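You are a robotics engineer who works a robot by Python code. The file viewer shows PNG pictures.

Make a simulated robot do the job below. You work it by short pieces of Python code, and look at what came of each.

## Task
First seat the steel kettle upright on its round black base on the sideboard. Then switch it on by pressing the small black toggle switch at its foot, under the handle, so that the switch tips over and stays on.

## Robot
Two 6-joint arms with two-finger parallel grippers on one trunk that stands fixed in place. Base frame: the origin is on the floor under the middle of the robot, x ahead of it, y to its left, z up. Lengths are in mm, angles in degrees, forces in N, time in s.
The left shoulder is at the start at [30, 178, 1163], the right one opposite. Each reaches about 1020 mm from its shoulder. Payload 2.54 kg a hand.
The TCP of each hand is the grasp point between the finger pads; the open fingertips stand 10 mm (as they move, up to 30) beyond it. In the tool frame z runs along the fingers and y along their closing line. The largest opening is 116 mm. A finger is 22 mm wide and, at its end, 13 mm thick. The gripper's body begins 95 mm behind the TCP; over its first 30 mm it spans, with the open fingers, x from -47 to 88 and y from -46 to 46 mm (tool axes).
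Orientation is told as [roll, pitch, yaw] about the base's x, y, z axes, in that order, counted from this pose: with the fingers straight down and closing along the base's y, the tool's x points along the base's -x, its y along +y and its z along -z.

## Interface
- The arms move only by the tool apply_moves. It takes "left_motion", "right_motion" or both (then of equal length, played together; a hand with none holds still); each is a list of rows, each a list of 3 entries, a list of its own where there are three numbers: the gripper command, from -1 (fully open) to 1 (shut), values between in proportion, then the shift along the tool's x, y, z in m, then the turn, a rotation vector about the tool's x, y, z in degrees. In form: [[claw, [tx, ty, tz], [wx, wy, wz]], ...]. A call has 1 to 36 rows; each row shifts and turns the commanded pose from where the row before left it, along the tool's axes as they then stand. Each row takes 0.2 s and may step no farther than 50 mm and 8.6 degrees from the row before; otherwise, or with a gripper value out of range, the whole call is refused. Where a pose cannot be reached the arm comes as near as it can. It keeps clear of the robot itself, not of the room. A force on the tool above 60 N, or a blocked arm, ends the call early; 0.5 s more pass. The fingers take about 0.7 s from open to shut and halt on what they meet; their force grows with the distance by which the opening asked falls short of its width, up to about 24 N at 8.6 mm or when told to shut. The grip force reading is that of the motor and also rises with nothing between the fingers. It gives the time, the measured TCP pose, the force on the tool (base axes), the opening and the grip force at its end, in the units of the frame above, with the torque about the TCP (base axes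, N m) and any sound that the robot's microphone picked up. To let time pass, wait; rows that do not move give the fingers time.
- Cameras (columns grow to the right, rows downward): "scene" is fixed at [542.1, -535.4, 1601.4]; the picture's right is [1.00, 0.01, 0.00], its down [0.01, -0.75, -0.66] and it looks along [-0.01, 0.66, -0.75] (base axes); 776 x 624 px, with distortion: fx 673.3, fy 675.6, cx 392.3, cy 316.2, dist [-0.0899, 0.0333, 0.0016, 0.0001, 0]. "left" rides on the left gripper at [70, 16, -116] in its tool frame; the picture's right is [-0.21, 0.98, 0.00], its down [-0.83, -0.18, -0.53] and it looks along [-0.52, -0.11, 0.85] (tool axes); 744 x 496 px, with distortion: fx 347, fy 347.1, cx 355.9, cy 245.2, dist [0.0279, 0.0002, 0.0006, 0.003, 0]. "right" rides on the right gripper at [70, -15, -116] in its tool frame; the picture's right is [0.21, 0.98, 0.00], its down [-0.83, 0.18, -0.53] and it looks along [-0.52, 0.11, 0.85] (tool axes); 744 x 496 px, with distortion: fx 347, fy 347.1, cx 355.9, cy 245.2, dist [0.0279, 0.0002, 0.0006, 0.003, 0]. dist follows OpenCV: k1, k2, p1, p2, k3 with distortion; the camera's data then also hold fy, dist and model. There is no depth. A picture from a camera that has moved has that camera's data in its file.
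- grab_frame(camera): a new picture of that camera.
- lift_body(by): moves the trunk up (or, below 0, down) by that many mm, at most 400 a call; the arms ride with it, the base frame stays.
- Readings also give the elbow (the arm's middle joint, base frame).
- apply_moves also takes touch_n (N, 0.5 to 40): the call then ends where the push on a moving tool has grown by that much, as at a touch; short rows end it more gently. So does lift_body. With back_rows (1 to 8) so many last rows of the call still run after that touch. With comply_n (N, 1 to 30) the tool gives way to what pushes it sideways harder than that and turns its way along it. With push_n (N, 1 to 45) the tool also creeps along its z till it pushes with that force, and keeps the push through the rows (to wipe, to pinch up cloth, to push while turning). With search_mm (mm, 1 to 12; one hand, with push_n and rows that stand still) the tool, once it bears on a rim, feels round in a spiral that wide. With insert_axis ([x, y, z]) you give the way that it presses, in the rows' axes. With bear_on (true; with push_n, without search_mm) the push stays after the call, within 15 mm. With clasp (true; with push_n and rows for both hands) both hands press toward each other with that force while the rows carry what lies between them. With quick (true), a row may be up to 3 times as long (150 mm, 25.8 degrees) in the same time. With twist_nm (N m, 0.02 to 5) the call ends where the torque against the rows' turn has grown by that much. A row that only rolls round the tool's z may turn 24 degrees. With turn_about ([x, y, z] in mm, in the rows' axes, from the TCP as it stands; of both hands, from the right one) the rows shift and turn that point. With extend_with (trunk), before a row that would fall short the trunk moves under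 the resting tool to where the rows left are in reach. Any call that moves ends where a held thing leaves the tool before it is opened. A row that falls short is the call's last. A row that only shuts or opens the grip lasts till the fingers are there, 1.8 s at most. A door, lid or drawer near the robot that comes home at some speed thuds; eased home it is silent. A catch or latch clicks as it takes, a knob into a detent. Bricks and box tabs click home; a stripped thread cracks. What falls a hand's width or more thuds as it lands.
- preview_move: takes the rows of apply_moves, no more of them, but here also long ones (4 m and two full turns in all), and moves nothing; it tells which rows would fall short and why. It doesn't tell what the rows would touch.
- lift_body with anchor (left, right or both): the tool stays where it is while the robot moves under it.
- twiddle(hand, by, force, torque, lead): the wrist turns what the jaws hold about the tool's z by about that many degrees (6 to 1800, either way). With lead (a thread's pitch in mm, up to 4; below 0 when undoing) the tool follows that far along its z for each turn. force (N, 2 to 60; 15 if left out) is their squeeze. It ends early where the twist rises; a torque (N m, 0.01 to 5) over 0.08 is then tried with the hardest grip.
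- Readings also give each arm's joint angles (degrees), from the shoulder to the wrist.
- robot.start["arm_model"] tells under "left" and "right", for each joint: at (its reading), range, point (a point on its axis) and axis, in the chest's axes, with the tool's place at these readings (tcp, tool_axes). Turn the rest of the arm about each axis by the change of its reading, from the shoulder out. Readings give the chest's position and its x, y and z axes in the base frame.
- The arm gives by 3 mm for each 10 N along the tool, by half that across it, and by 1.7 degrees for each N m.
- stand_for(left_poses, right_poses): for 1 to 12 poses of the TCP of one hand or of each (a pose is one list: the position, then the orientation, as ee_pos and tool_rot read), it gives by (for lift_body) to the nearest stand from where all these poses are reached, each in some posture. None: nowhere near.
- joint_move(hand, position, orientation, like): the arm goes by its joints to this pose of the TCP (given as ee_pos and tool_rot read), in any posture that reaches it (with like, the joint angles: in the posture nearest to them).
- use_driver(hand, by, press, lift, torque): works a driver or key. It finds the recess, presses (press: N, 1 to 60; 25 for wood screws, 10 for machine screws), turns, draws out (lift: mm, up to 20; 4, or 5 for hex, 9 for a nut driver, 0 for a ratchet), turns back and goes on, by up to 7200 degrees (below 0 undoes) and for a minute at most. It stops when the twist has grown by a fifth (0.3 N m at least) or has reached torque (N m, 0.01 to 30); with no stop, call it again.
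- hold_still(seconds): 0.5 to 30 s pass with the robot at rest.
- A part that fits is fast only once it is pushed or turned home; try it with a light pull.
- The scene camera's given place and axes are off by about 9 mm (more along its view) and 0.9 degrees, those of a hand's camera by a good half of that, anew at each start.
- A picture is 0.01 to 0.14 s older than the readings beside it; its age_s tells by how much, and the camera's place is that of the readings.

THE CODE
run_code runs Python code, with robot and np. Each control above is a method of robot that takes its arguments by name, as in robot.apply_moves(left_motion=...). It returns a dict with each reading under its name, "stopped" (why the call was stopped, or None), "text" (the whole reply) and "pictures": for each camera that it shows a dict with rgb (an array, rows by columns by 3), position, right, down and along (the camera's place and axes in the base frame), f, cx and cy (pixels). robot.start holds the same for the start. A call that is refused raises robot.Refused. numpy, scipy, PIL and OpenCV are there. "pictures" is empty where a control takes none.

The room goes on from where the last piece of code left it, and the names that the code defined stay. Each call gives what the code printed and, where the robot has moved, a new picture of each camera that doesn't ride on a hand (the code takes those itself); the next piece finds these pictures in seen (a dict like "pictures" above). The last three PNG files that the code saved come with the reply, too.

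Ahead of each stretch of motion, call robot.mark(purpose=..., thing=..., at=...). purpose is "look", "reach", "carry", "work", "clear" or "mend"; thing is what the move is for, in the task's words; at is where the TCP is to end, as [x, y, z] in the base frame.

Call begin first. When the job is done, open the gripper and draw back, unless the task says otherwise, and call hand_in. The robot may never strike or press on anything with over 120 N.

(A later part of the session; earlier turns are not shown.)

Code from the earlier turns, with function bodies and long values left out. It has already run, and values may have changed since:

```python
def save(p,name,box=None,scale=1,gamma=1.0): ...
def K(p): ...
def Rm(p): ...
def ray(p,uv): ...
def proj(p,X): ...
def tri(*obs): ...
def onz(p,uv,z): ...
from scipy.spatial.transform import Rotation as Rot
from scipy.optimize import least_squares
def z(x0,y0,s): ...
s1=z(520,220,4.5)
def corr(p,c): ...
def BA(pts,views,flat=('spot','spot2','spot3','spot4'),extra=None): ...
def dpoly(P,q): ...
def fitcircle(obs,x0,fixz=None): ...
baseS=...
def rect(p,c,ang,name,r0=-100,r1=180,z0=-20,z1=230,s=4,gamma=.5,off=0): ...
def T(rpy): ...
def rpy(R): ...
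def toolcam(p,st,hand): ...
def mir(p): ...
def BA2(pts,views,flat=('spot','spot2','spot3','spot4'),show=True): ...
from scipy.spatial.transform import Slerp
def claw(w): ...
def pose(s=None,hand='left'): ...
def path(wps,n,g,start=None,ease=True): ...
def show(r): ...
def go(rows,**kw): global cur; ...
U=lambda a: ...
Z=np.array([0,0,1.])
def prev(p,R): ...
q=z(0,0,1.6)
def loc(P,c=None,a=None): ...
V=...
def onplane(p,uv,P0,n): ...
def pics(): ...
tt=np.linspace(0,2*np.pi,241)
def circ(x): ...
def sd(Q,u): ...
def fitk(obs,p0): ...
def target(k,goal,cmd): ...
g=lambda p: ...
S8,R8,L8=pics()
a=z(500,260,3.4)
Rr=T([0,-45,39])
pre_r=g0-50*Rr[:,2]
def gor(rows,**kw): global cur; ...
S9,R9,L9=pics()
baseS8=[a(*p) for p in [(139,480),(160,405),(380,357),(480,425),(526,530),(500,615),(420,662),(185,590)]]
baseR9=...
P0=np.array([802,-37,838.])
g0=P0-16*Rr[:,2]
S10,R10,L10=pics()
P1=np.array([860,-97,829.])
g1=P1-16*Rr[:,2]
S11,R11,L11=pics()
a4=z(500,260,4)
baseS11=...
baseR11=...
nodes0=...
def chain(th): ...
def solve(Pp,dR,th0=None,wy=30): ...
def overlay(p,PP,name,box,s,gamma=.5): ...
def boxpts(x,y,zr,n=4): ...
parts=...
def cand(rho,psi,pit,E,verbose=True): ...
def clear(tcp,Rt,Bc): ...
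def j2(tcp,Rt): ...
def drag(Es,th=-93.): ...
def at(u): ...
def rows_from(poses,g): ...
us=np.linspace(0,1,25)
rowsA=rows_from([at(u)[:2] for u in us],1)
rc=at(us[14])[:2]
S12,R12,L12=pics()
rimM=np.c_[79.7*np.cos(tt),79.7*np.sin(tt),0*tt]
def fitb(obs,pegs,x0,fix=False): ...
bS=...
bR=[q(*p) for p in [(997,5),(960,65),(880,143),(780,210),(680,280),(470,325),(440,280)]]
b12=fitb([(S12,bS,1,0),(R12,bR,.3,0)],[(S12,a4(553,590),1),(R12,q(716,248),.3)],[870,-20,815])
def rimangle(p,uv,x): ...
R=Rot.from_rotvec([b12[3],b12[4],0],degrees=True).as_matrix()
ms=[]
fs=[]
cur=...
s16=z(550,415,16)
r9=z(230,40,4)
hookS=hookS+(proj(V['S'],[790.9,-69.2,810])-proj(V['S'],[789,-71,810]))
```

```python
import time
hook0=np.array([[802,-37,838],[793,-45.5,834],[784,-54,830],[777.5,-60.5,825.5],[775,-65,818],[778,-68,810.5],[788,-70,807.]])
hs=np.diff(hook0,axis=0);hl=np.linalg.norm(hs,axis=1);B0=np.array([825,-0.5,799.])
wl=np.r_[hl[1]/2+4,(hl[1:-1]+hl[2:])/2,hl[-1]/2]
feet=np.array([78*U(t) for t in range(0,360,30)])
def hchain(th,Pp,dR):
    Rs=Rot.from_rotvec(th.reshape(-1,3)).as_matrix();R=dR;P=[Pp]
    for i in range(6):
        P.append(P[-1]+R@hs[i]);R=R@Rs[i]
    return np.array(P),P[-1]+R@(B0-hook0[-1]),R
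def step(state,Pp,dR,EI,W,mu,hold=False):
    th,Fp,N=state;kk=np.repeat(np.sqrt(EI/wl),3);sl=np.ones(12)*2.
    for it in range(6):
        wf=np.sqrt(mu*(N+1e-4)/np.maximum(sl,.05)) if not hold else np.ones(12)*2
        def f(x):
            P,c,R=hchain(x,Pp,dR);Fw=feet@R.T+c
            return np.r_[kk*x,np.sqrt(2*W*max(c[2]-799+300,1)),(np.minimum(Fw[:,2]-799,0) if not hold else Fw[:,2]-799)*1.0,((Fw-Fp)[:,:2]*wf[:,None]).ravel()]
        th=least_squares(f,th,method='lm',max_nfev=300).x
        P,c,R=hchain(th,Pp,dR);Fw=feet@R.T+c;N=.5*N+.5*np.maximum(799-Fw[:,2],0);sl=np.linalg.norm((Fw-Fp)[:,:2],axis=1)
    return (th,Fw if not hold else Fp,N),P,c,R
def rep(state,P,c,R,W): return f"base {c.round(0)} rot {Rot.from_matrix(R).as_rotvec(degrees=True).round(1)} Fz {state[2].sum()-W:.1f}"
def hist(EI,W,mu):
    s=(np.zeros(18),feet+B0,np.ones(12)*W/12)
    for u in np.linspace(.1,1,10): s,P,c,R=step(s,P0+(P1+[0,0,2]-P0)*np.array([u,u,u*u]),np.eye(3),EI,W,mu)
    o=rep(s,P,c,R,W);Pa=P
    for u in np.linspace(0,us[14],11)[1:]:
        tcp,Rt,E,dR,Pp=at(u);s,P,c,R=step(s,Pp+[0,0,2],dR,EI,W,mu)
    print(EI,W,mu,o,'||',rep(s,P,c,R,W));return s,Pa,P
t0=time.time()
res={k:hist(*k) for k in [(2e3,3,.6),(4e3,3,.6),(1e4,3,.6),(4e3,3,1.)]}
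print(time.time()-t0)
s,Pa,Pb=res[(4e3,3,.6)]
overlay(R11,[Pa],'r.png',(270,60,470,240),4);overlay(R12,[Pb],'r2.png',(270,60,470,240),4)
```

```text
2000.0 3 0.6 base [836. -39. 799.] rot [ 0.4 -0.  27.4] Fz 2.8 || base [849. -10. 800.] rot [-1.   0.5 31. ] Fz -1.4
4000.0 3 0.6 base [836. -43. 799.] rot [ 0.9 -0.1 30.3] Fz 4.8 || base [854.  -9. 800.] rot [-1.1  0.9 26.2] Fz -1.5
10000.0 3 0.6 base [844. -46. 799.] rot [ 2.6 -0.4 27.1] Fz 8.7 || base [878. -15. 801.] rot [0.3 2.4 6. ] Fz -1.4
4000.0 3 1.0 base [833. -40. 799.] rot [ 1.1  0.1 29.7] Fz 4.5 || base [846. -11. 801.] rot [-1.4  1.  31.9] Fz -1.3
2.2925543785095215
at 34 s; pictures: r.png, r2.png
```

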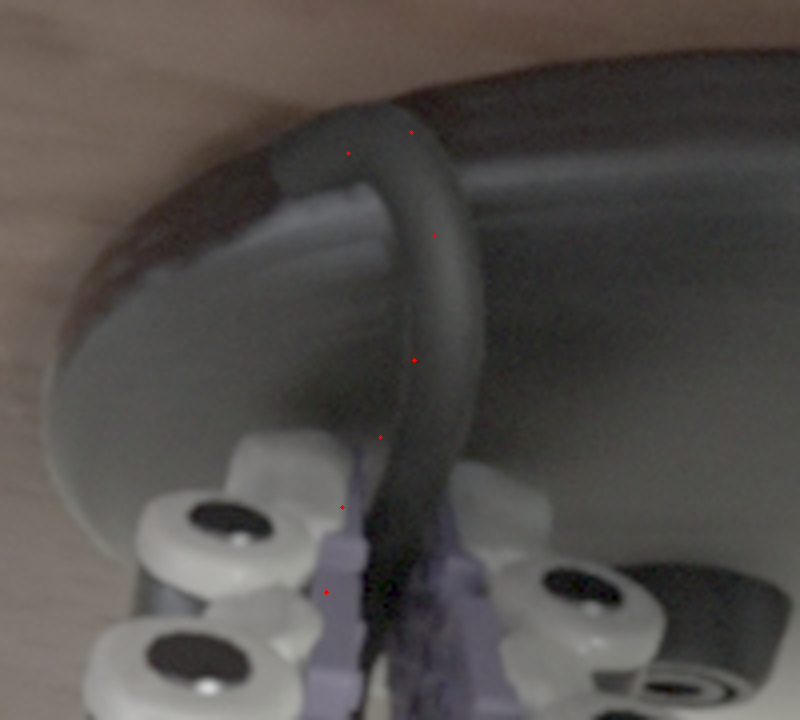

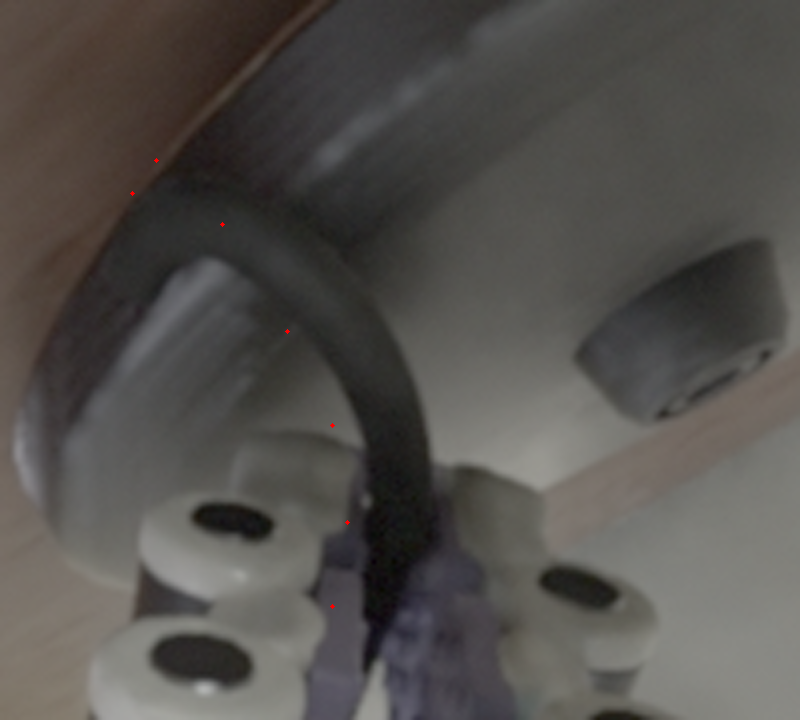

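```python
for k in [(4e3,3,.3),(5e3,3,.4),(8e3,3,.6),(3e3,2.5,.3)]: res[k]=hist(*k)
full0=np.vstack([hook0[::-1],nodes0[:10][::-1]]);fs_=np.diff(full0,axis=0);fl=np.linalg.norm(fs_,axis=1);nf=len(fl)
fw=np.r_[fl[0]/2,(fl[:-1]+fl[1:])/2]
def fchain(th,Bc,rot):
    R=Rot.from_rotvec(Z*rot,degrees=True).as_matrix();P=[np.r_[Bc,799]+R@(full0[0]-B0)];Rs=Rot.from_rotvec(th.reshape(-1,3)).as_matrix();RR=[]
    for i in range(nf): R=R@Rs[i];RR.append(R);P.append(P[-1]+R@fs_[i])
    return np.array(P),RR
def fsolve(Bc,rot,idx,rad,EI=4e3,th=None):
    th=np.zeros(3*nf) if th is None else th
    for a_ in np.linspace(.4,1,5):
        def f(x):
            P,RR=fchain(x,Bc,rot*a_);r=np.linalg.norm(P[:,:2]-Bc,axis=1)
            return np.r_[np.repeat(np.sqrt(EI/fw),3)*x,3*(P[-1]-full0[-1]),np.sqrt(EI/15)*Rot.from_matrix(RR[-1]).as_rotvec(),3*np.minimum(P[:,2]-803,0),3*np.minimum(r[idx]-rad*a_,0)]
        s=least_squares(f,th,method='lm');th=s.x
    P,RR=fchain(th,Bc,rot);d_=P[:12,:2]-Bc
    print(idx,rad,'F',(-3*s.fun[-len(idx):]).round(1),'\n  r',np.linalg.norm(d_,axis=1).round(),'\n  az',np.degrees(np.arctan2(d_[:,1],d_[:,0])).round(),'\n  z',P[:12,2].round(),'pinch rot',Rot.from_matrix(RR[6]).as_rotvec(degrees=True).round());return P,RR
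Bc=np.array([845,15.])
fsolve(Bc,22,list(range(1,12)),79)
for i,rad in [(5,97),(7,97),(8,97),(8,110)]: fsolve(Bc,22,[i],rad)
```

```text
4000.0 3 0.3 base [848. -49. 798.] rot [ 0.5 -0.1 25.4] Fz 4.1 || base [874. -13. 800.] rot [-0.8  1.  10.1] Fz -1.5
5000.0 3 0.4 base [845. -48. 798.] rot [ 0.8 -0.2 26.9] Fz 5.2 || base [871. -12. 800.] rot [-0.8  1.3 12.3] Fz -1.5
8000.0 3 0.6 base [841. -45. 799.] rot [ 2.1 -0.3 29. ] Fz 7.6 || base [871. -12. 801.] rot [-0.3  1.9 12.1] Fz -1.5
3000.0 2.5 0.3 base [847. -49. 799.] rot [ 0.4 -0.1 26.1] Fz 3.2 || base [872. -12. 800.] rot [-0.8  0.8 12.4] Fz -1.3
[1, 2, 3, 4, 5, 6, 7, 8, 9, 10, 11] 79 F [-0.  -0.  -0.  -0.  -0.   1.4 -0.   0.5  0.1 -0.  -0. ] 
  r [79. 83. 85. 85. 82. 80. 79. 79. 79. 79. 81. 96.] 
  az [ -96. -103. -106. -105. -103.  -98.  -94.  -86.  -75.  -58.  -39.  -16.] 
  z [807. 810. 817. 826. 836. 847. 858. 874. 891. 911. 923. 926.] pinch rot [ 55. -16.  -3.]
[5] 97 F [7.1] 
  r [79. 84. 89. 93. 94. 96. 96. 93. 86. 77. 74. 89.] 
  az [ -96. -103. -105. -104. -102.  -98.  -95.  -88.  -78.  -60.  -38.  -13.] 
  z [807. 810. 816. 824. 833. 845. 856. 872. 887. 901. 909. 911.] pinch rot [58. -5. 12.]
[7] 97 F [2.8] 
  r [ 79.  82.  84.  85.  84.  85.  89.  97. 103. 108. 112. 122.] 
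  az [ -96. -103. -105. -103.  -99.  -92.  -86.  -77.  -67.  -53.  -38.  -21.] 
  z [807. 810. 818. 827. 835. 843. 851. 862. 875. 889. 899. 905.] pinch rot [ 60.  -4. -28.]
[8] 97 F [1.5] 
  r [ 79.  82.  82.  80.  76.  74.  75.  84.  97. 115. 129. 146.] 
  az [ -96. -103. -105. -103.  -98.  -89.  -80.  -69.  -58.  -45.  -33.  -20.] 
  z [807. 811. 819. 827. 833. 839. 844. 851. 858. 866. 873. 880.] pinch rot [ 33.   6. -40.]
[8] 110 F [3.1] 
  r [ 79.  82.  82.  81.  80.  81.  85.  96. 110. 122. 129. 140.] 
  az [ -96. -103. -104. -102.  -96.  -87.  -79.  -70.  -60.  -47.  -35.  -20.] 
  z [807. 811. 819. 827. 833. 838. 842. 848. 855. 865. 874. 883.] pinch rot [ 44.   9. -44.]
at 34 s; pictures: none, as the robot has not moved
```

```python
PAR=(3.5e3,2.7,.3);sNow,_,PNow=hist(*PAR)
tcp,Rt,E,dRn,Ppn=at(us[14]);Ppn=Ppn+[0,0,2]
def sim(s,poses,n=6,par=PAR,trace=None):
    for (pa,Ra),(pb,Rb) in zip(poses[:-1],poses[1:]):
        sl=Slerp([0,1],Rot.from_matrix([Ra,Rb]))
        for u in np.linspace(0,1,n+1)[1:]:
            pp,dR=pa+(pb-pa)*u,sl(u).as_matrix();s,P,c,R=step(s,pp,dR,*par)
            if trace is not None: trace.append((pp,dR,P,c,R,s[2].sum()-par[1]))
    return s,P,c,R
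def mk(rho,psi,pit): return cand(rho,psi,pit,(0,0))[0]
t0=time.time()
for rho,psi,pit in [(60,-30,0),(60,-45,0),(70,-20,15),(70,-35,15),(80,-20,30),(80,-35,30),(90,-10,45),(90,-25,45),(50,-45,-15)]:
  for zz in (826,836,846):
    dR=mk(rho,psi,pit);Pp=np.array([845,-85,zz]);Rt=dR@Rr;tcp=Pp-16*Rt[:,2]
    s,P,c,R=sim(sNow,[(Ppn,dRn),(Pp+[-3,30,0],dR),(Pp,dR)],4)
    o=np.array(list(clear(tcp,Rt,c[:2]).values())).min(0)
    print(rho,psi,pit,zz,rep(s,P,c,R,PAR[1]),'r',np.linalg.norm(P[:,:2]-c[:2],axis=1).round(),o,'j2',j2(tcp,Rt)[0].round())
print(time.time()-t0)
```

```text
3500.0 2.7 0.3 base [848. -49. 798.] rot [ 0.5 -0.1 25.6] Fz 3.7 || base [874. -13. 800.] rot [-0.8  0.9 10.7] Fz -1.4
60 -30 0 826 base [852. -21. 800.] rot [ 2.6 -0.9 -2.6] Fz 7.3 r [64. 69. 74. 79. 82. 83. 79.] [-30  24  -7] j2 99.0
60 -30 0 836 base [848. -21. 799.] rot [ 0.8 -0.2  4.8] Fz 3.4 r [64. 68. 74. 80. 83. 82. 79.] [-31  24   2] j2 97.0
60 -30 0 846 base [854. -24. 800.] rot [-0.4  1.   4.5] Fz -1.5 r [61. 67. 74. 80. 83. 82. 79.] [-32  24  12] j2 95.0
60 -45 0 826 base [857. -16. 800.] rot [ 2.5 -1.  -6.7] Fz 7.2 r [70. 72. 76. 80. 82. 82. 79.] [-27  48  -7] j2 89.0
60 -45 0 836 base [854. -16. 799.] rot [ 0.8 -0.3 -0.3] Fz 3.4 r [70. 71. 76. 80. 83. 82. 79.] [-28  48   2] j2 87.0
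60 -45 0 846 base [858. -20. 800.] rot [-0.3  0.9  0.4] Fz -1.5 r [67. 69. 75. 80. 83. 82. 79.] [-30  48  12] j2 86.0
70 -20 15 826 base [845. -25. 799.] rot [ 0.8 -0.2  5.1] Fz 3.9 r [60. 65. 73. 79. 82. 82. 79.] [-33 -12   6] j2 110.0
70 -20 15 836 base [848. -27. 799.] rot [0.  0.1 6.8] Fz -1.0 r [58. 64. 73. 80. 83. 82. 79.] [-35 -12  16] j2 109.0
70 -20 15 846 base [848. -29. 804.] rot [-1.3  4.2  5.4] Fz -1.5 r [56. 63. 71. 78. 82. 82. 78.] [-36 -12  26] j2 108.0
70 -35 15 826 base [849. -19. 799.] rot [ 1.  -0.3  0.4] Fz 4.0 r [66. 69. 75. 79. 82. 82. 79.] [-29  20   6] j2 103.0
70 -35 15 836 base [851. -21. 799.] rot [0.  0.1 2.5] Fz -0.8 r [64. 68. 74. 80. 83. 82. 79.] [-31  20  16] j2 100.0
70 -35 15 846 base [851. -23. 804.] rot [-1.   4.2  1.4] Fz -1.5 r [62. 66. 73. 79. 82. 82. 78.] [-33  20  26] j2 98.0
80 -20 30 826 base [846. -26. 799.] rot [0.1 0.1 5.1] Fz 0.0 r [59. 65. 72. 79. 82. 82. 79.] [-34 -25   6] j2 110.0
80 -20 30 836 base [847. -28. 804.] rot [-0.4  4.   4. ] Fz -1.3 r [57. 63. 71. 78. 82. 82. 78.] [-35 -25  16] j2 109.0
80 -20 30 846 base [846. -29. 810.] rot [-1.5  8.4  2.9] Fz -1.4 r [56. 61. 70. 76. 80. 81. 78.] [-37 -25  26] j2 108.0
80 -35 30 826 base [850. -20. 799.] rot [0.2 0.1 0.6] Fz 0.3 r [65. 68. 74. 80. 82. 82. 79.] [-29   9   6] j2 111.0
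80 -35 30 836 base [850. -22. 803.] rot [-0.1  3.8  0.2] Fz -1.4 r [64. 67. 73. 79. 82. 82. 78.] [-31   9  16] j2 111.0
80 -35 30 846 base [850. -23. 809.] rot [-1.   8.4 -1.2] Fz -1.4 r [62. 65. 72. 77. 80. 81. 78.] [-32   9  26] j2 110.0
90 -10 45 826 base [847. -31. 803.] rot [-0.2  3.7  4.9] Fz -1.1 r [54. 61. 70. 77. 81. 82. 78.] [-38 -49   3] j2 109.0
90 -10 45 836 base [846. -32. 809.] rot [-0.9  8.6  3.5] Fz -1.3 r [53. 60. 69. 76. 80. 81. 78.] [-39 -49  13] j2 108.0
90 -10 45 846 base [845. -34. 815.] rot [-2.1 13.   2.1] Fz -1.3 r [51. 58. 67. 74. 78. 79. 77.] [-41 -49  23] j2 108.0
90 -25 45 826 base [849. -24. 803.] rot [0.1 3.4 1.2] Fz -1.2 r [61. 66. 72. 78. 81. 82. 79.] [-32 -13   3] j2 111.0
90 -25 45 836 base [848. -26. 809.] rot [-0.2  8.5 -0.4] Fz -1.3 r [59. 64. 71. 77. 80. 81. 78.] [-34 -13  13] j2 110.0
90 -25 45 846 base [848. -27. 815.] rot [-1.2 13.  -2. ] Fz -1.3 r [58. 62. 69. 75. 79. 80. 77.] [-35 -13  23] j2 109.0
50 -45 -15 826 base [862. -23. 802.] rot [  4.6  -2.9 -10. ] Fz 10.8 r [65. 68. 73. 78. 82. 83. 79.] [-32  48 -34] j2 87.0
50 -45 -15 836 base [861. -15. 801.] rot [ 3.2 -1.6 -5. ] Fz 6.9 r [71. 74. 78. 82. 84. 83. 79.] [-26  48 -24] j2 86.0
50 -45 -15 846 base [859. -18. 799.] rot [ 0.4 -0.1  1.7] Fz 2.0 r [69. 71. 76. 81. 83. 82. 79.] [-29  48 -14] j2 84.0
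6.023817539215088
at 34 s; pictures: none, as the robot has not moved
```

```python
for Bc,rot in [((826,0),0),((830,0),10),((835,5),15),((825,5),20),((845,10),12)]:
    print(Bc,rot);fsolve(np.array(Bc,float),rot,list(range(1,12)),79)
    print(' free:');fsolve(np.array(Bc,float),rot,[1],10)
```

```text
(826, 0) 0
[1, 2, 3, 4, 5, 6, 7, 8, 9, 10, 11] 79 F [-0.  -0.  -0.   1.3  5.9  5.8  5.1  7.3  0.5 -0.  -0. ] 
  r [ 79.  82.  81.  80.  79.  78.  78.  78.  78.  79.  87. 108.] 
  az [-118. -123. -121. -115. -108.  -99.  -90.  -76.  -61.  -39.  -21.   -4.] 
  z [807. 815. 823. 828. 830. 833. 838. 844. 851. 861. 870. 882.] pinch rot [ 40.  16. -18.]
 free:
[1] 10 F [-0.] 
  r [79. 82. 82. 77. 68. 55. 43. 26. 11. 31. 59. 96.] 
  az [-118. -125. -128. -128. -128. -126. -123. -113.  -55.   15.   23.   23.] 
  z [807. 810. 818. 825. 830. 834. 838. 844. 850. 858. 865. 873.] pinch rot [-0. -0.  1.]
(830, 0) 10
[1, 2, 3, 4, 5, 6, 7, 8, 9, 10, 11] 79 F [-0.  -0.  -0.  -0.   1.3  3.   0.6  1.  -0.  -0.  -0. ] 
  r [ 79.  82.  83.  83.  80.  79.  79.  79.  79.  81.  89. 110.] 
  az [-108. -115. -116. -113. -107.  -99.  -90.  -77.  -61.  -41.  -22.   -5.] 
  z [807. 811. 820. 828. 833. 839. 844. 852. 860. 869. 877. 886.] pinch rot [ 36.  11. -20.]
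 free:
[1] 10 F [-0.] 
  r [79. 82. 82. 77. 68. 56. 43. 25.  7. 29. 58. 94.] 
  az [-108. -115. -118. -119. -119. -118. -117. -111.  -53.   31.   35.   30.] 
  z [807. 810. 818. 825. 830. 834. 838. 844. 850. 857. 863. 871.] pinch rot [-2. -1. 14.]
(835, 5) 15
[1, 2, 3, 4, 5, 6, 7, 8, 9, 10, 11] 79 F [-0.  -0.  -0.  -0.  -0.   2.5  0.2  0.3 -0.  -0.  -0. ] 
  r [ 79.  82.  84.  84.  81.  79.  79.  79.  79.  81.  88. 107.] 
  az [-103. -110. -112. -111. -106. -100.  -92.  -81.  -67.  -47.  -29.   -9.] 
  z [807. 810. 818. 827. 835. 844. 852. 864. 876. 888. 896. 900.] pinch rot [ 44.  -2. -15.]
 free:
[1] 10 F [-0.] 
  r [79. 82. 82. 77. 68. 56. 43. 25.  3. 27. 56. 91.] 
  az [-103. -110. -113. -114. -114. -114. -115. -114.  -82.   48.   45.   36.] 
  z [807. 810. 818. 825. 830. 834. 838. 843. 849. 856. 862. 870.] pinch rot [-3. -2. 23.]
(825, 5) 20
[1, 2, 3, 4, 5, 6, 7, 8, 9, 10, 11] 79 F [-0.  -0.  -0.  -0.  -0.   2.5  0.4  0.1 -0.  -0.  -0. ] 
  r [ 79.  82.  84.  84.  81.  79.  79.  79.  79.  83.  91. 113.] 
  az [ -98. -105. -107. -106. -101.  -95.  -87.  -76.  -62.  -42.  -24.   -7.] 
  z [807. 810. 818. 827. 835. 844. 852. 864. 875. 888. 895. 899.] pinch rot [ 43.  -0. -11.]
 free:
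[1] 10 F [-0.] 
  r [79. 82. 82. 77. 68. 56. 43. 26. 11. 32. 60. 97.] 
  az [ -98. -105. -108. -109. -108. -107. -105.  -96.  -37.   29.   34.   30.] 
  z [807. 810. 818. 825. 830. 834. 838. 844. 850. 858. 864. 872.] pinch rot [-1. -1. 21.]
(845, 10) 12
[1, 2, 3, 4, 5, 6, 7, 8, 9, 10, 11] 79 F [-0.  -0.  -0.  -0.  -0.   2.1  0.   0.5 -0.  -0.  -0. ] 
  r [ 79.  83.  84.  84.  82.  79.  79.  79.  79.  80.  84. 100.] 
  az [-106. -113. -115. -114. -110. -104.  -98.  -88.  -74.  -55.  -36.  -15.] 
  z [807. 810. 818. 827. 835. 845. 854. 867. 881. 896. 905. 909.] pinch rot [ 48.  -9. -17.]
 free:
[1] 10 F [-0.] 
  r [79. 83. 82. 78. 69. 56. 44. 26.  8. 27. 54. 87.] 
  az [-106. -113. -116. -117. -118. -120. -123. -131.  175.   73.   58.   44.] 
  z [807. 810. 818. 825. 830. 834. 837. 843. 848. 854. 860. 868.] pinch rot [-5. -3. 27.]
at 34 s; pictures: none, as the robot has not moved
```

```python
def sweep(Bc,rot,azi,mu,EI=3.5e3):
    Bc=np.array(Bc,float);th=np.zeros(3*nf);kk=np.repeat(np.sqrt(EI/fw),3)
    dens=lambda P:np.vstack([P[1:6]]+[P[i]+(P[i+1]-P[i])*np.array([[0],[.5]]) for i in range(6,13)])
    Qp=None;N=np.zeros(19)
    for dist in [110,80,70,60,50,40,30,25,20,15,10,5,0]:
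        Kc=Bc+dist*U(azi)[:2];K3=np.r_[Kc,0];sl=np.ones(19)*2
        for it in range(4):
            wf=np.sqrt(mu*N/np.maximum(sl,.1))
            def f(x):
                P,RR=fchain(x,Bc,rot);Q=dens(P)-K3
                return np.r_[kk*x,2*(P[-1]-full0[-1]),np.sqrt(EI/15)*Rot.from_matrix(RR[-1]).as_rotvec(),(((Q-Qp) if Qp is not None else Q*0)*wf[:,None]).ravel(),1.5*np.minimum(np.linalg.norm(Q[:,:2],axis=1)-79,0)]
            s=least_squares(f,th,method='lm');th=s.x;P,RR=fchain(th,Bc,rot);Q=dens(P)-K3;N=.3*N+.7*(-1.5*s.fun[-19:])
            if Qp is not None: sl=np.linalg.norm(Q-Qp,axis=1)
        Qp=Q
        Ms=[RR[i]@(th[3*i:3*i+3]*EI/fw[i]) for i in range(4)]
        A_=np.vstack([np.c_[np.eye(3),np.cross(np.r_[Bc,799]-P[i],np.eye(3)).T] for i in range(4)]);w=np.linalg.lstsq(A_,np.ravel(Ms),rcond=None)[0]
        near=np.linalg.norm(Q[:,:2],axis=1)<79.5
        print(dist,'F',np.hypot(*w[3:5]).round(1),'az',np.degrees(np.arctan2(w[4],w[3])).round(),'Fz',w[5].round(1),'M',w[:3].round(),'contact z',Q[near,2].round())
for azi,mu in [(140,.0),(140,.8),(115,.5)]:
    print(azi,mu);sweep((838,6),15,azi,mu)
```

```text
140 0.0
110 F 0.5 az -145.0 Fz -0.2 M [ 16. -18. -10.] contact z []
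80 F 0.5 az -145.0 Fz -0.2 M [ 16. -18. -10.] contact z []
70 F 0.7 az -122.0 Fz -0.2 M [ 26. -13.  -7.] contact z [842.]
60 F 0.8 az -116.0 Fz -0.3 M [ 25.  -7. -10.] contact z [834. 833.]
50 F 0.9 az -109.0 Fz -0.3 M [ 30.  -1. -12.] contact z [832. 830.]
40 F 1.3 az -103.0 Fz -0.3 M [ 44.   4. -13.] contact z [832. 832. 831.]
30 F 1.6 az -102.0 Fz -0.3 M [ 63.   4. -19.] contact z [835. 836.]
25 F 1.8 az -104.0 Fz -0.3 M [ 76.   0. -27.] contact z [838. 839.]
20 F 1.4 az -107.0 Fz -0.3 M [ 99. -25. -19.] contact z [854. 861. 869. 877. 884.]
15 F 1.6 az -104.0 Fz -0.3 M [108. -22. -14.] contact z [854. 861. 868. 876.]
10 F 1.9 az -101.0 Fz -0.2 M [117. -18.  -9.] contact z [854. 861. 868. 875.]
5 F 2.1 az -98.0 Fz -0.2 M [125. -13.  -3.] contact z [854. 860. 867. 873.]
0 F 2.4 az -95.0 Fz -0.2 M [131.  -7.   6.] contact z [844. 853. 859. 865. 872. 878. 885.]
140 0.8
110 F 0.5 az -145.0 Fz -0.2 M [ 16. -18. -10.] contact z []
80 F 0.5 az -145.0 Fz -0.2 M [ 16. -18. -10.] contact z []
70 F 1.0 az -120.0 Fz -0.3 M [ 40. -19.  -7.] contact z [849. 851.]
60 F 1.4 az -118.0 Fz -0.3 M [ 56. -21. -15.] contact z [849.]
50 F 1.3 az -114.0 Fz -0.2 M [ 51. -12. -17.] contact z [847. 848.]
40 F 1.1 az -104.0 Fz 0.0 M [ 33.   3. -12.] contact z [846. 846.]
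30 F 1.3 az -93.0 Fz 0.1 M [34. 14. -6.] contact z [840. 842. 843.]
25 F 1.4 az -82.0 Fz 0.1 M [38. 24. 11.] contact z [839. 841.]
20 F 1.6 az -75.0 Fz 0.1 M [48. 31. 24.] contact z [835. 839. 840.]
15 F 2.2 az -68.0 Fz -0.0 M [69. 42. 57.] contact z [835. 838.]
10 F 2.7 az -65.0 Fz -0.2 M [95. 50. 88.] contact z [835. 838.]
5 F 3.2 az -64.0 Fz -0.3 M [123.  56. 116.] contact z [832. 835. 838.]
0 F 3.8 az -63.0 Fz -0.4 M [150.  62. 147.] contact z [832. 835. 839.]
115 0.5
110 F 0.5 az -145.0 Fz -0.2 M [ 16. -18. -10.] contact z []
80 F 0.9 az -129.0 Fz -0.2 M [ 31. -21. -13.] contact z [850.]
70 F 1.2 az -127.0 Fz -0.3 M [ 40. -23. -21.] contact z [847. 848.]
60 F 1.4 az -124.0 Fz -0.3 M [ 48. -23. -28.] contact z [846.]
50 F 1.4 az -124.0 Fz -0.2 M [ 50. -20. -35.] contact z [845. 844.]
40 F 1.5 az -123.0 Fz -0.2 M [ 52. -18. -45.] contact z [843. 844.]
30 F 1.6 az -122.0 Fz -0.3 M [ 62. -17. -55.] contact z [843. 843.]
25 F 1.7 az -120.0 Fz -0.4 M [ 74. -17. -58.] contact z [841. 843.]
20 F 1.8 az -116.0 Fz -0.5 M [ 87. -15. -58.] contact z [840. 841. 843.]
15 F 2.0 az -107.0 Fz -0.5 M [102.  -8. -42.] contact z [840. 842.]
10 F 2.0 az -94.0 Fz -0.5 M [112.   5. -14.] contact z [836. 840. 842.]
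5 F 2.6 az -86.0 Fz -0.7 M [149.  11.  19.] contact z [837. 841.]
0 F 3.1 az -82.0 Fz -0.9 M [183.  15.  50.] contact z [838. 843.]
at 34 s; pictures: none, as the robot has not moved
```

```python
for psi in (15,20,25,30):
    dR=mk(0,psi,0);Pp=np.array([825,-32,838.5])
    for it in range(3):
        tr=[];s,P,c,R=sim(sNow,[(Ppn,dRn),(Pp,dR)],10,trace=tr);Pp[:2]+=np.array([838,6])-c[:2]
    o=np.min([np.array(list(clear(t[0]-16*(t[1]@Rr)[:,2],t[1]@Rr,np.array([762,80.])).values())).min(0) for t in tr],0)
    print(psi,Pp.round(1),rep(s,P,c,R,PAR[1]),o,max(j2(t[0]-16*(t[1]@Rr)[:,2],t[1]@Rr)[0] for t in tr).round(1),'pinch r',np.linalg.norm(Pp[:2]-c[:2]).round())
```

```text
15 [794.  -13.1 838.5] base [841.   3. 799.] rot [ -0.    0.  -14.1] Fz -0.4 [ 3 31 20] 77.9 pinch r 49.0
20 [792.3 -12.7 838.5] base [841.   3. 799.] rot [ -0.1   0.  -13.3] Fz -0.5 [ 2 31 20] 78.1 pinch r 51.0
25 [790.6 -12.5 838.5] base [841.   3. 799.] rot [ -0.1   0.  -12.5] Fz -0.5 [ 1 30 20] 78.3 pinch r 53.0
30 [788.9 -12.5 838.5] base [841.   3. 799.] rot [ -0.1   0.  -11.6] Fz -0.6 [ 0 30 20] 78.5 pinch r 54.0
at 34 s; pictures: none, as the robot has not moved
```

```python
def wrap(c,rot):
    d_=full0[-1,:2]-c[:2];D=np.linalg.norm(d_);return np.radians(np.degrees(np.arctan2(d_[1],d_[0])-np.arccos(79/D))+118-rot)*79+np.sqrt(D*D-79**2)
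def evalpath(wps):
    tr=[];s,P,c,R=sim(sNow,[(Ppn,dRn)]+wps,6,trace=tr)
    o=np.min([np.array(list(clear(t[0]-16*(t[1]@Rr)[:,2],t[1]@Rr,np.array([762,80.])).values())).min(0) for t in tr],0)
    rot=Rot.from_matrix(R).as_rotvec(degrees=True)[2]
    return c,rot,o,max(j2(t[0]-16*(t[1]@Rr)[:,2],t[1]@Rr)[0] for t in tr),tr
for psi,rho in [(15,0),(30,0),(40,-10),(50,-15)]:
  for midp in ([850,-62,839],[850,-40,839]):
    dR=mk(rho,psi,0);Pp=np.array([825,-20,838.5])
    for it in range(4):
        wps=[(np.array(midp,float),mk(rho*.7,psi*.7,0)),(Pp.copy(),dR)];c,rot,o,jm,tr=evalpath(wps);Pp[:2]+=np.array([851,17])-c[:2]
    print(psi,rho,midp,wps[1][0].round(),c.round(),rot.round(1),'wrap',wrap(c,rot).round(),o,jm.round(1))
print(wrap(np.array([835,5]),15),wrap(np.array([830,0]),10),wrap(np.array([826,0]),0))
```

```text
15 0 [850, -62, 839] [808.  -2. 838.] [852.  16. 799.] -15.1 wrap 322.0 [-4 26 21] 78.5
15 0 [850, -40, 839] [809.  -5. 838.] [852.  16. 799.] -12.5 wrap 318.0 [-1 28 21] 78.5
30 0 [850, -62, 839] [806.  -5. 838.] [852.  16. 799.] -8.6 wrap 313.0 [-3 20 21] 82.8
30 0 [850, -40, 839] [806.  -6. 838.] [852.  16. 799.] -7.8 wrap 312.0 [-2 24 21] 82.6
40 -10 [850, -62, 839] [804.  -7. 838.] [852.  16. 799.] -4.8 wrap 307.0 [-2 21 19] 81.9
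40 -10 [850, -40, 839] [803.  -7. 838.] [852.  16. 799.] -5.0 wrap 308.0 [-3 25 19] 81.7
50 -15 [850, -62, 839] [804. -12. 838.] [852.  16. 799.] 0.6 wrap 300.0 [ 2 20 18] 83.8
50 -15 [850, -40, 839] [801. -10. 838.] [852.  17. 799.] -1.3 wrap 303.0 [ 0 24 18] 83.5
300.0251014262161 313.9857760595649 330.71524914551446
at 34 s; pictures: none, as the robot has not moved
```

```python
allp=np.vstack(list(parts.values()))
def kclear(tcp,Rt,K_=np.array([762,80,883.])):
    W=allp@Rt.T+tcp-K_;dr=np.linalg.norm(W[:,:2],axis=1)-np.interp(W[:,2],[0,40,190],[76,76,56]);return np.hypot(np.maximum(dr,0),np.maximum(-W[:,2],0)).min()
for psi,rho,pit in [(50,-25,0),(60,-25,0),(60,-25,15),(70,-30,15),(55,-15,20)]:
  for midp in ([852,-45,838],):
    dR=mk(rho,psi,pit);Pp=np.array([815,-15,837.]);
    for it in range(4):
        wps=[(np.array(midp,float),mk(rho*.85,psi*.85,pit*.85)),(Pp.copy(),dR)];c,rot,o,jm,tr=evalpath(wps);Pp[:2]+=np.array([851,15])-c[:2]
    Rz=mk(0,rot,0);Pe=c+Rz@(P0-B0);wps.append((Pe,mk(0,rot+15,5)));c2,rot2,o,jm,tr=evalpath(wps)
    print(psi,rho,pit,wps[1][0].round(),Pe.round(),c.round(),rot.round(1),'->',c2.round(),rot2.round(1),'wrap',wrap(c2,rot2).round(),o,jm.round(1),'kettle',min(kclear(t[0]-16*(t[1]@Rr)[:,2],t[1]@Rr) for t in tr).round(),'Fz',np.round([t[5] for t in tr[::2]],1))
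```

```text
50 -25 0 [801. -13. 837.] [829. -22. 838.] [851.  15. 799.] 0.8 -> [853.  13. 799.] 4.2 wrap 296.0 [ 2 26 15] 82.3 kettle 30.0 Fz [-0.8  1.4 -0.  -0.9 -0.7 -0.5  0.2 -0.1 -0.9]
60 -25 0 [802. -18. 837.] [832. -24. 838.] [851.  15. 799.] 6.2 -> [853.  13. 799.] 9.9 wrap 288.0 [ 7  6 15] 88.2 kettle 35.0 Fz [-0.6  1.5  0.1 -0.8 -0.7 -0.5  0.2  0.  -0.9]
60 -25 15 [800. -12. 837.] [831. -23. 841.] [852.  14. 802.] 2.8 -> [854.  12. 800.] 6.1 wrap 294.0 [ 4  5 15] 82.4 kettle 28.0 Fz [-1.1 -0.4 -1.2 -1.2 -1.2 -1.2 -1.3 -1.3 -1.3]
70 -30 15 [800. -18. 837.] [835. -25. 841.] [852.  14. 802.] 8.8 -> [854.  13. 800.] 12.2 wrap 285.0 [ 12 -11  15] 85.0 kettle 31.0 Fz [-0.7  0.1 -1.2 -1.2 -1.2 -1.3 -1.3 -1.3 -1.3]
55 -15 20 [801.  -9. 837.] [829. -22. 842.] [852.  14. 803.] 0.2 -> [854.  12. 801.] 3.5 wrap 298.0 [ 1  6 17] 86.0 kettle 23.0 Fz [-1.4 -1.3 -1.2 -1.2 -1.2 -1.2 -1.3 -1.3 -1.3]
at 34 s; pictures: none, as the robot has not moved
```

```python
def hp(Pp,dR): Rt=dR@Rr;return (np.array(Pp,float)-16*Rt[:,2],Rt)
w1=hp([852,-42,837],mk(-21,42,0));w2=hp([801,-10,837],mk(-25,50,0))
rows=path([w1,w2],26,1,start=rc,ease=False)
pv=robot.preview_move(right_motion=rows)['text'];print(pv,max(np.linalg.norm(r[2]) for r in rows))
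assert 'every row' in pv
robot.mark(purpose='mend',thing="round black base",at=w2[0].tolist())
gor(rows,touch_n=9);rc=w2;print(cur['stopped'],rc[0],rpy(rc[1]))
S13,R13,L13=pics()
save(R13,'r.png',None,1.6,0.6);save(S13,'s.png',(500,260,776,560),4,0.5)
```

```text
every row is in reach 4.29725551049208
t: 40.7
left_ee_pos: [696.3, 101.8, 1039.2]
left_tool_rot: [0.2, -1.9, -20.8]
left_wrist_force: [1.0, -0.3, -10.8]
left_moment: [0.2, 0.65, 0.04]
left_gripper_width: 20.3
left_grasp_force: 21.5
left_joint angles: [-6.3, 45.4, 0.0, 111.9, 0.2, 87.8, -14.3]
left_elbow: [277.9, 150.6, 1412.5]
right_ee_pos: [795.1, -20.4, 850.7]
right_tool_rot: [-33.1, -42.6, 104.7]
right_wrist_force: [1.6, 0.6, -1.4]
right_moment: [0.06, -0.03, -0.15]
right_gripper_width: 5.0
right_grasp_force: 24.1
right_joint angles: [0.9, 76.2, 0.0, 137.2, 48.4, 67.9, -102.5]
right_elbow: [371.9, -187.0, 1247.5]
right joints allow a turn about the tool's z of: [270.0, -70.0]
trunk travel left (down, up): [-211.0, 329.0]
chest position: [6.4, -1.2, 1161.8]
chest axes: [[1.0, 0.0, -0.0056], [0.0, 1.0, 0.0], [0.0056, 0.0, 1.0]]
None [794.8663602  -20.98057588 846.88966208] [-33.09594609 -42.45499593 104.8100998 ]
at 41 s; pictures: scene, r.png, s.png
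```

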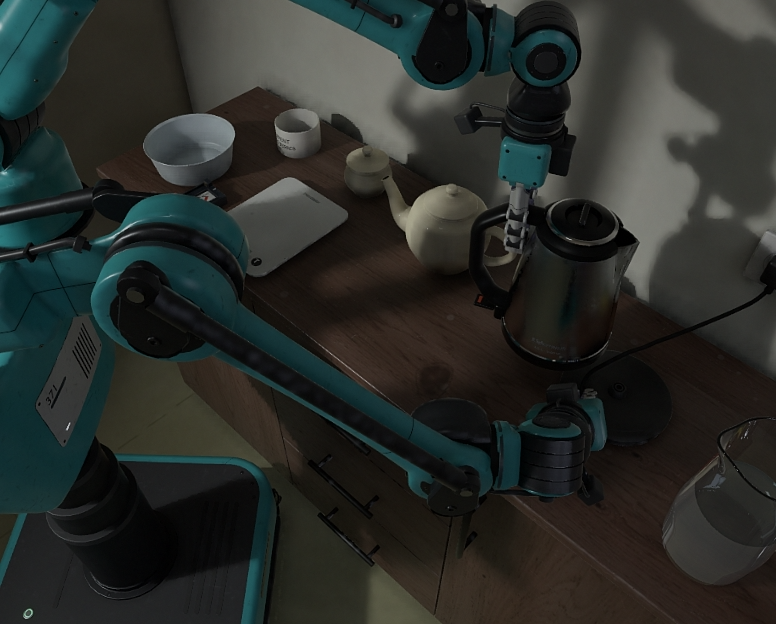

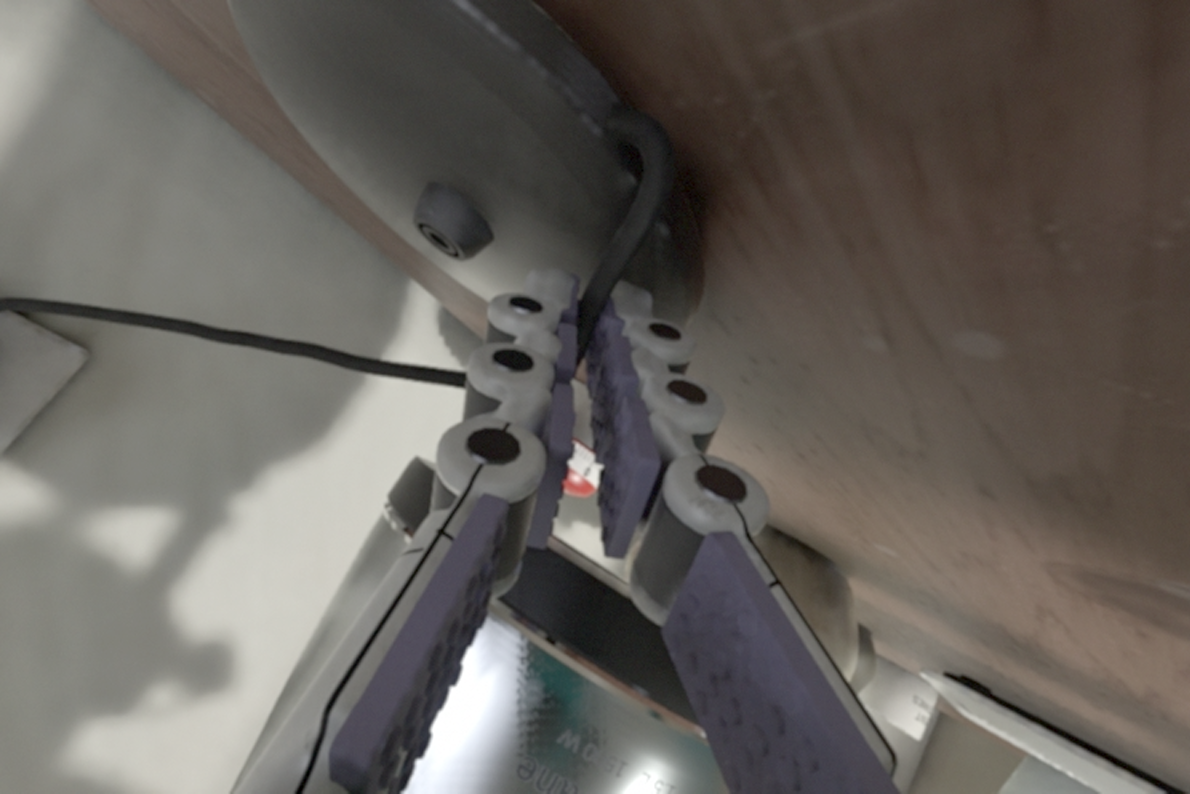

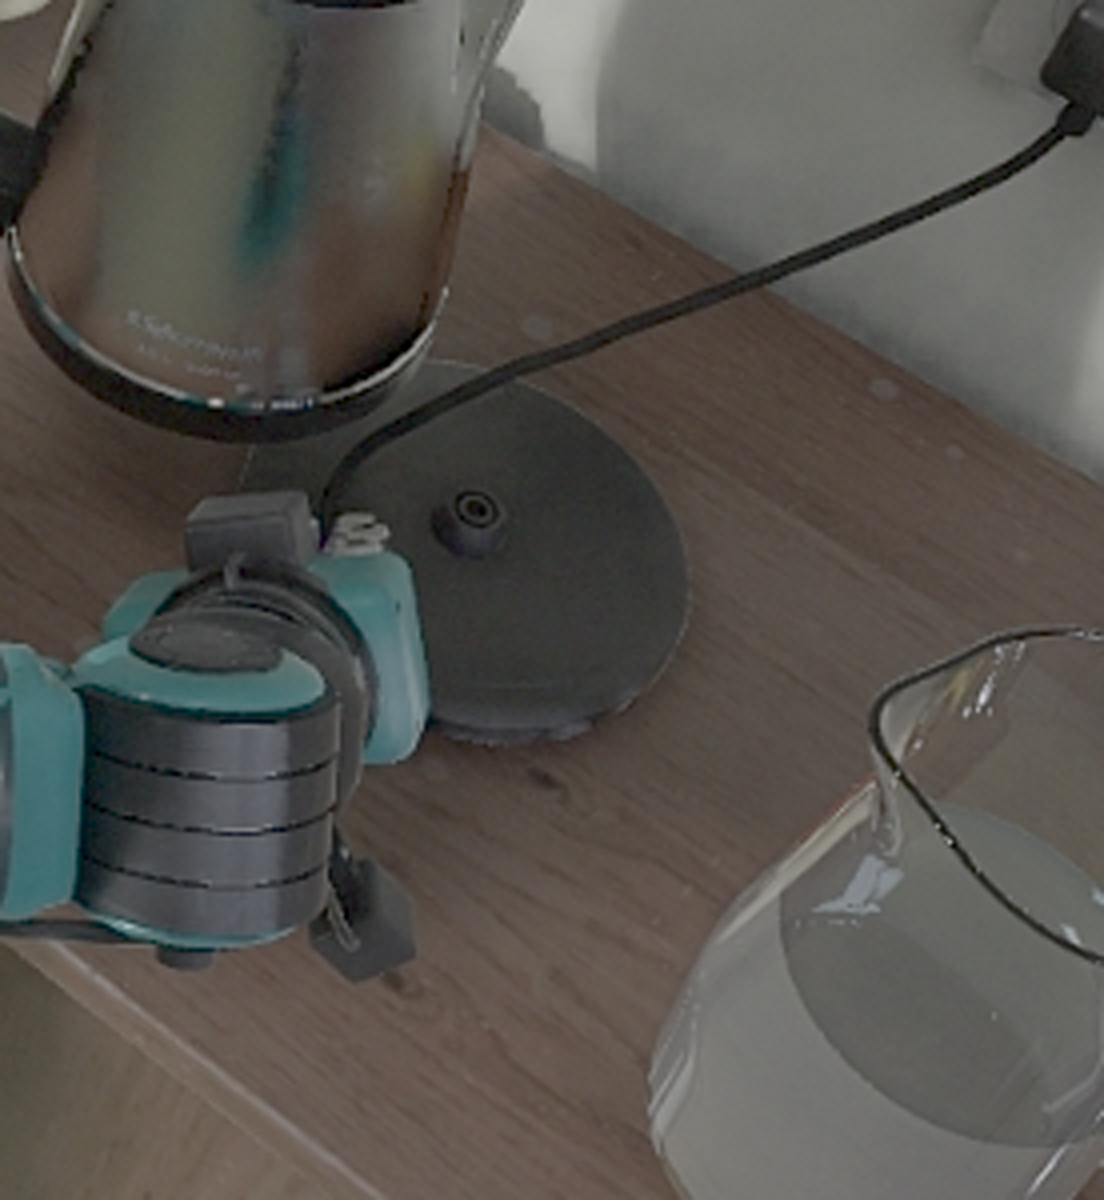

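```python
bS=[a4(*p) for p in [(240,480),(440,361),(560,400),(650,485),(690,590),(675,660),(620,712)]]
bR=[q(*p) for p in [(231,10),(260,75),(330,168),(420,258),(480,297),(701,300)]]
b13=fitb([(S13,bS,1,0),(R13,bR,.3,0)],[(S13,a4(476,509),1),(R13,q(439,239),.3)],[850,15,812])
print(onz(S13,a4(476,509),828),onz(V['S'],s1(354,808),828))
print(rimangle(R13,q(607,123),b13))
b9=fitb([(S8,baseS8,1,0),(R9,baseR9[:7],.3,0)],[(S8,a(339,471),1),(R9,q(583,290),.3)],[825,0,812]);print(rimangle(R9,q(528,103),b9))
b11=fitb([(S11,baseS11,1,0),(R11,baseR11[:6],.3,0)],[(R11,q(707,371),.3)],[848,-47,812]);print(rimangle(R11,q(543,163),b11))
```

```text
base [854.5  15.9 813.5   0.1   0.9] rms 0.92
[855.19675194  19.11486879 828.        ] [822.42961688  -1.66685286 828.        ]
(np.float64(-123.5), array([810.4, -50.5, 809.1]), np.float64(12.5))
base [824.8  -1.6 811.8  -0.2  -0.5] rms 0.49
(np.float64(-117.0), array([788.7, -72.6, 806.7]), np.float64(6.1))
base [849.7 -46.6 809.4   1.6   0.1] rms 0.75
(np.float64(-92.0), array([ 847. , -126.1,  802.3]), np.float64(12.1))
at 41 s; pictures: none, as the robot has not moved
```

```python
W1=(np.array([852,-42,838.]),mk(-21,42,0));W2=(np.array([801,-10,838.]),mk(-25,50,0))
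s13,P,c,R=sim(sNow,[(Ppn,dRn),W1,W2],8);print(rep(s13,P,c,R,2.7))
for Pe in ([826,-20,838.5],[830,-24,838.5],[833,-28,838.5],[836,-30,838.5]):
    s,P,c,R=sim(s13,[W2,(np.array(Pe),mk(0,18,5))],8);rot=Rot.from_matrix(R).as_rotvec(degrees=True)[2];print(Pe,rep(s,P,c,R,2.7),wrap(c,rot).round(),np.linalg.norm(c[:2]-[823.5,-1.5]).round())
sweep((857,10),2,120,.4)
def blockpose(Bc,az=-122,el=66,w=80,gap=1.5):
    Rt=T([0,el-90,az+180]);up=np.r_[Bc,0]+U(az)*(np.sqrt((80+gap)**2-(w/2)**2))+Z*812.5
    return up+11*Rt[:,0]-23.5*Rt[:,2],Rt
bp=blockpose(np.array([857,10.]));print(bp[0],j2(*bp),kclear(*bp),clear(*bp,np.array([857,10.])))
```

```text
base [852.  17. 799.] rot [-0.1  0.  -0.1] Fz -0.8
[826, -20, 838.5] base [853.  14. 799.] rot [-0.4  0.3  3.3] Fz -1.3 297.0 33.0
[830, -24, 838.5] base [854.  12. 799.] rot [-0.4  0.3  5.7] Fz -1.3 294.0 34.0
[833, -28, 838.5] base [855.   9. 799.] rot [-0.4  0.2  7.7] Fz -1.3 293.0 33.0
[836, -30, 838.5] base [856.   8. 799.] rot [-0.4  0.2  9.2] Fz -1.3 291.0 34.0
110 F 0.7 az -149.0 Fz -0.2 M [ 15. -28.   3.] contact z []
80 F 1.0 az -133.0 Fz -0.2 M [ 21. -18.  -2.] contact z [829. 827.]
70 F 1.0 az -133.0 Fz -0.2 M [ 20. -15.  -9.] contact z [828. 825.]
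60 F 1.1 az -130.0 Fz -0.2 M [ 24. -12. -14.] contact z [826.]
50 F 1.2 az -127.0 Fz -0.2 M [ 28. -10. -19.] contact z [827. 825.]
40 F 1.2 az -121.0 Fz -0.3 M [ 37.  -7. -21.] contact z [830. 829. 827.]
30 F 1.3 az -106.0 Fz -0.4 M [54. -2. -9.] contact z [831. 830.]
25 F 1.6 az -100.0 Fz -0.5 M [71. -2.  1.] contact z [831. 831.]
20 F 1.8 az -97.0 Fz -0.6 M [90. -4.  7.] contact z [832. 833. 833.]
15 F 2.1 az -96.0 Fz -0.7 M [114.  -9.  18.] contact z [833. 835. 836.]
10 F 2.5 az -95.0 Fz -0.8 M [140. -15.  30.] contact z [835. 838.]
5 F 2.8 az -94.0 Fz -0.8 M [161. -22.  43.] contact z [837. 842. 845.]
0 F 3.1 az -94.0 Fz -0.7 M [177. -25.  59.] contact z [839. 845. 849.]
[808.98077585 -66.84682246 829.49421518] (np.float64(78.34925608917001), np.float64(632.0800094007963)) 58.95700917325382 {'tip': (-7, 94, 0), 'fing': (-1, 83, 17), 'link': (29, 69, 75), 'body': (36, 63, 105), 'box': (22, 85, 143), 'cam': (117, 82, 88), 'wrist': (73, 57, 193)}
at 41 s; pictures: none, as the robot has not moved
```

```python
s,P,c,R=sim(s13,[W2,(np.array([832,-29,839.5]),mk(0,12,-8))],8);print(rep(s,P,c,R,2.7))
w3=hp([832,-29,837.5],mk(0,12,-8));print(clear(*w3,np.array([762,80.])),j2(*w3))
rows=path([w3],12,1,start=rc)
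pv=robot.preview_move(right_motion=rows)['text'];print(pv,max(np.linalg.norm(r[2]) for r in rows))
assert 'every row' in pv
robot.mark(purpose='mend',thing="cord of the round black base",at=w3[0].tolist())
gor(rows);rc=w3;print(cur['stopped'],rc[0],rpy(rc[1]))
S14,R14,L14=pics()
save(R14,'r.png',None,1.6,0.6);save(S14,'s.png',(500,260,776,560),4,0.5)
```

```text
base [852.  10. 799.] rot [ 0.2 -0.1  6.3] Fz 1.4
{'tip': (33, 108, 21), 'fing': (31, 93, 31), 'link': (53, 79, 70), 'body': (71, 73, 81), 'box': (87, 95, 138), 'cam': (137, 97, 33), 'wrist': (143, 87, 129)} (np.float64(77.37145648019384), np.float64(591.7881177480107))
every row is in reach 4.890990385611972
t: 43.4
left_ee_pos: [696.2, 101.7, 1039.3]
left_tool_rot: [0.2, -1.9, -20.8]
left_wrist_force: [0.1, -0.1, -10.7]
left_moment: [0.24, 0.66, 0.04]
left_gripper_width: 20.3
left_grasp_force: 21.5
left_joint angles: [-6.3, 45.4, 0.0, 111.9, 0.2, 87.8, -14.4]
left_elbow: [277.9, 150.6, 1412.5]
right_ee_pos: [822.8, -38.0, 851.2]
right_tool_rot: [0.2, -52.9, 51.1]
right_wrist_force: [-0.1, 0.2, -0.8]
right_moment: [0.0, 0.03, 0.01]
right_gripper_width: 5.0
right_grasp_force: 24.1
right_joint angles: [1.1, 76.7, 0.0, 137.3, 46.4, 60.6, -65.3]
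right_elbow: [373.2, -183.9, 1243.2]
right joints allow a turn about the tool's z of: [230.0, -100.0]
trunk travel left (down, up): [-211.0, 329.0]
chest position: [6.1, -1.3, 1161.8]
chest axes: [[1.0, 0.0, -0.0054], [0.0, 1.0, 0.0001], [0.0054, -0.0001, 1.0]]
None [823.99867835 -38.96202592 847.12999955] [  0.46236121 -52.99429295  50.65021502]
at 43 s; pictures: scene, r.png, s.png
```

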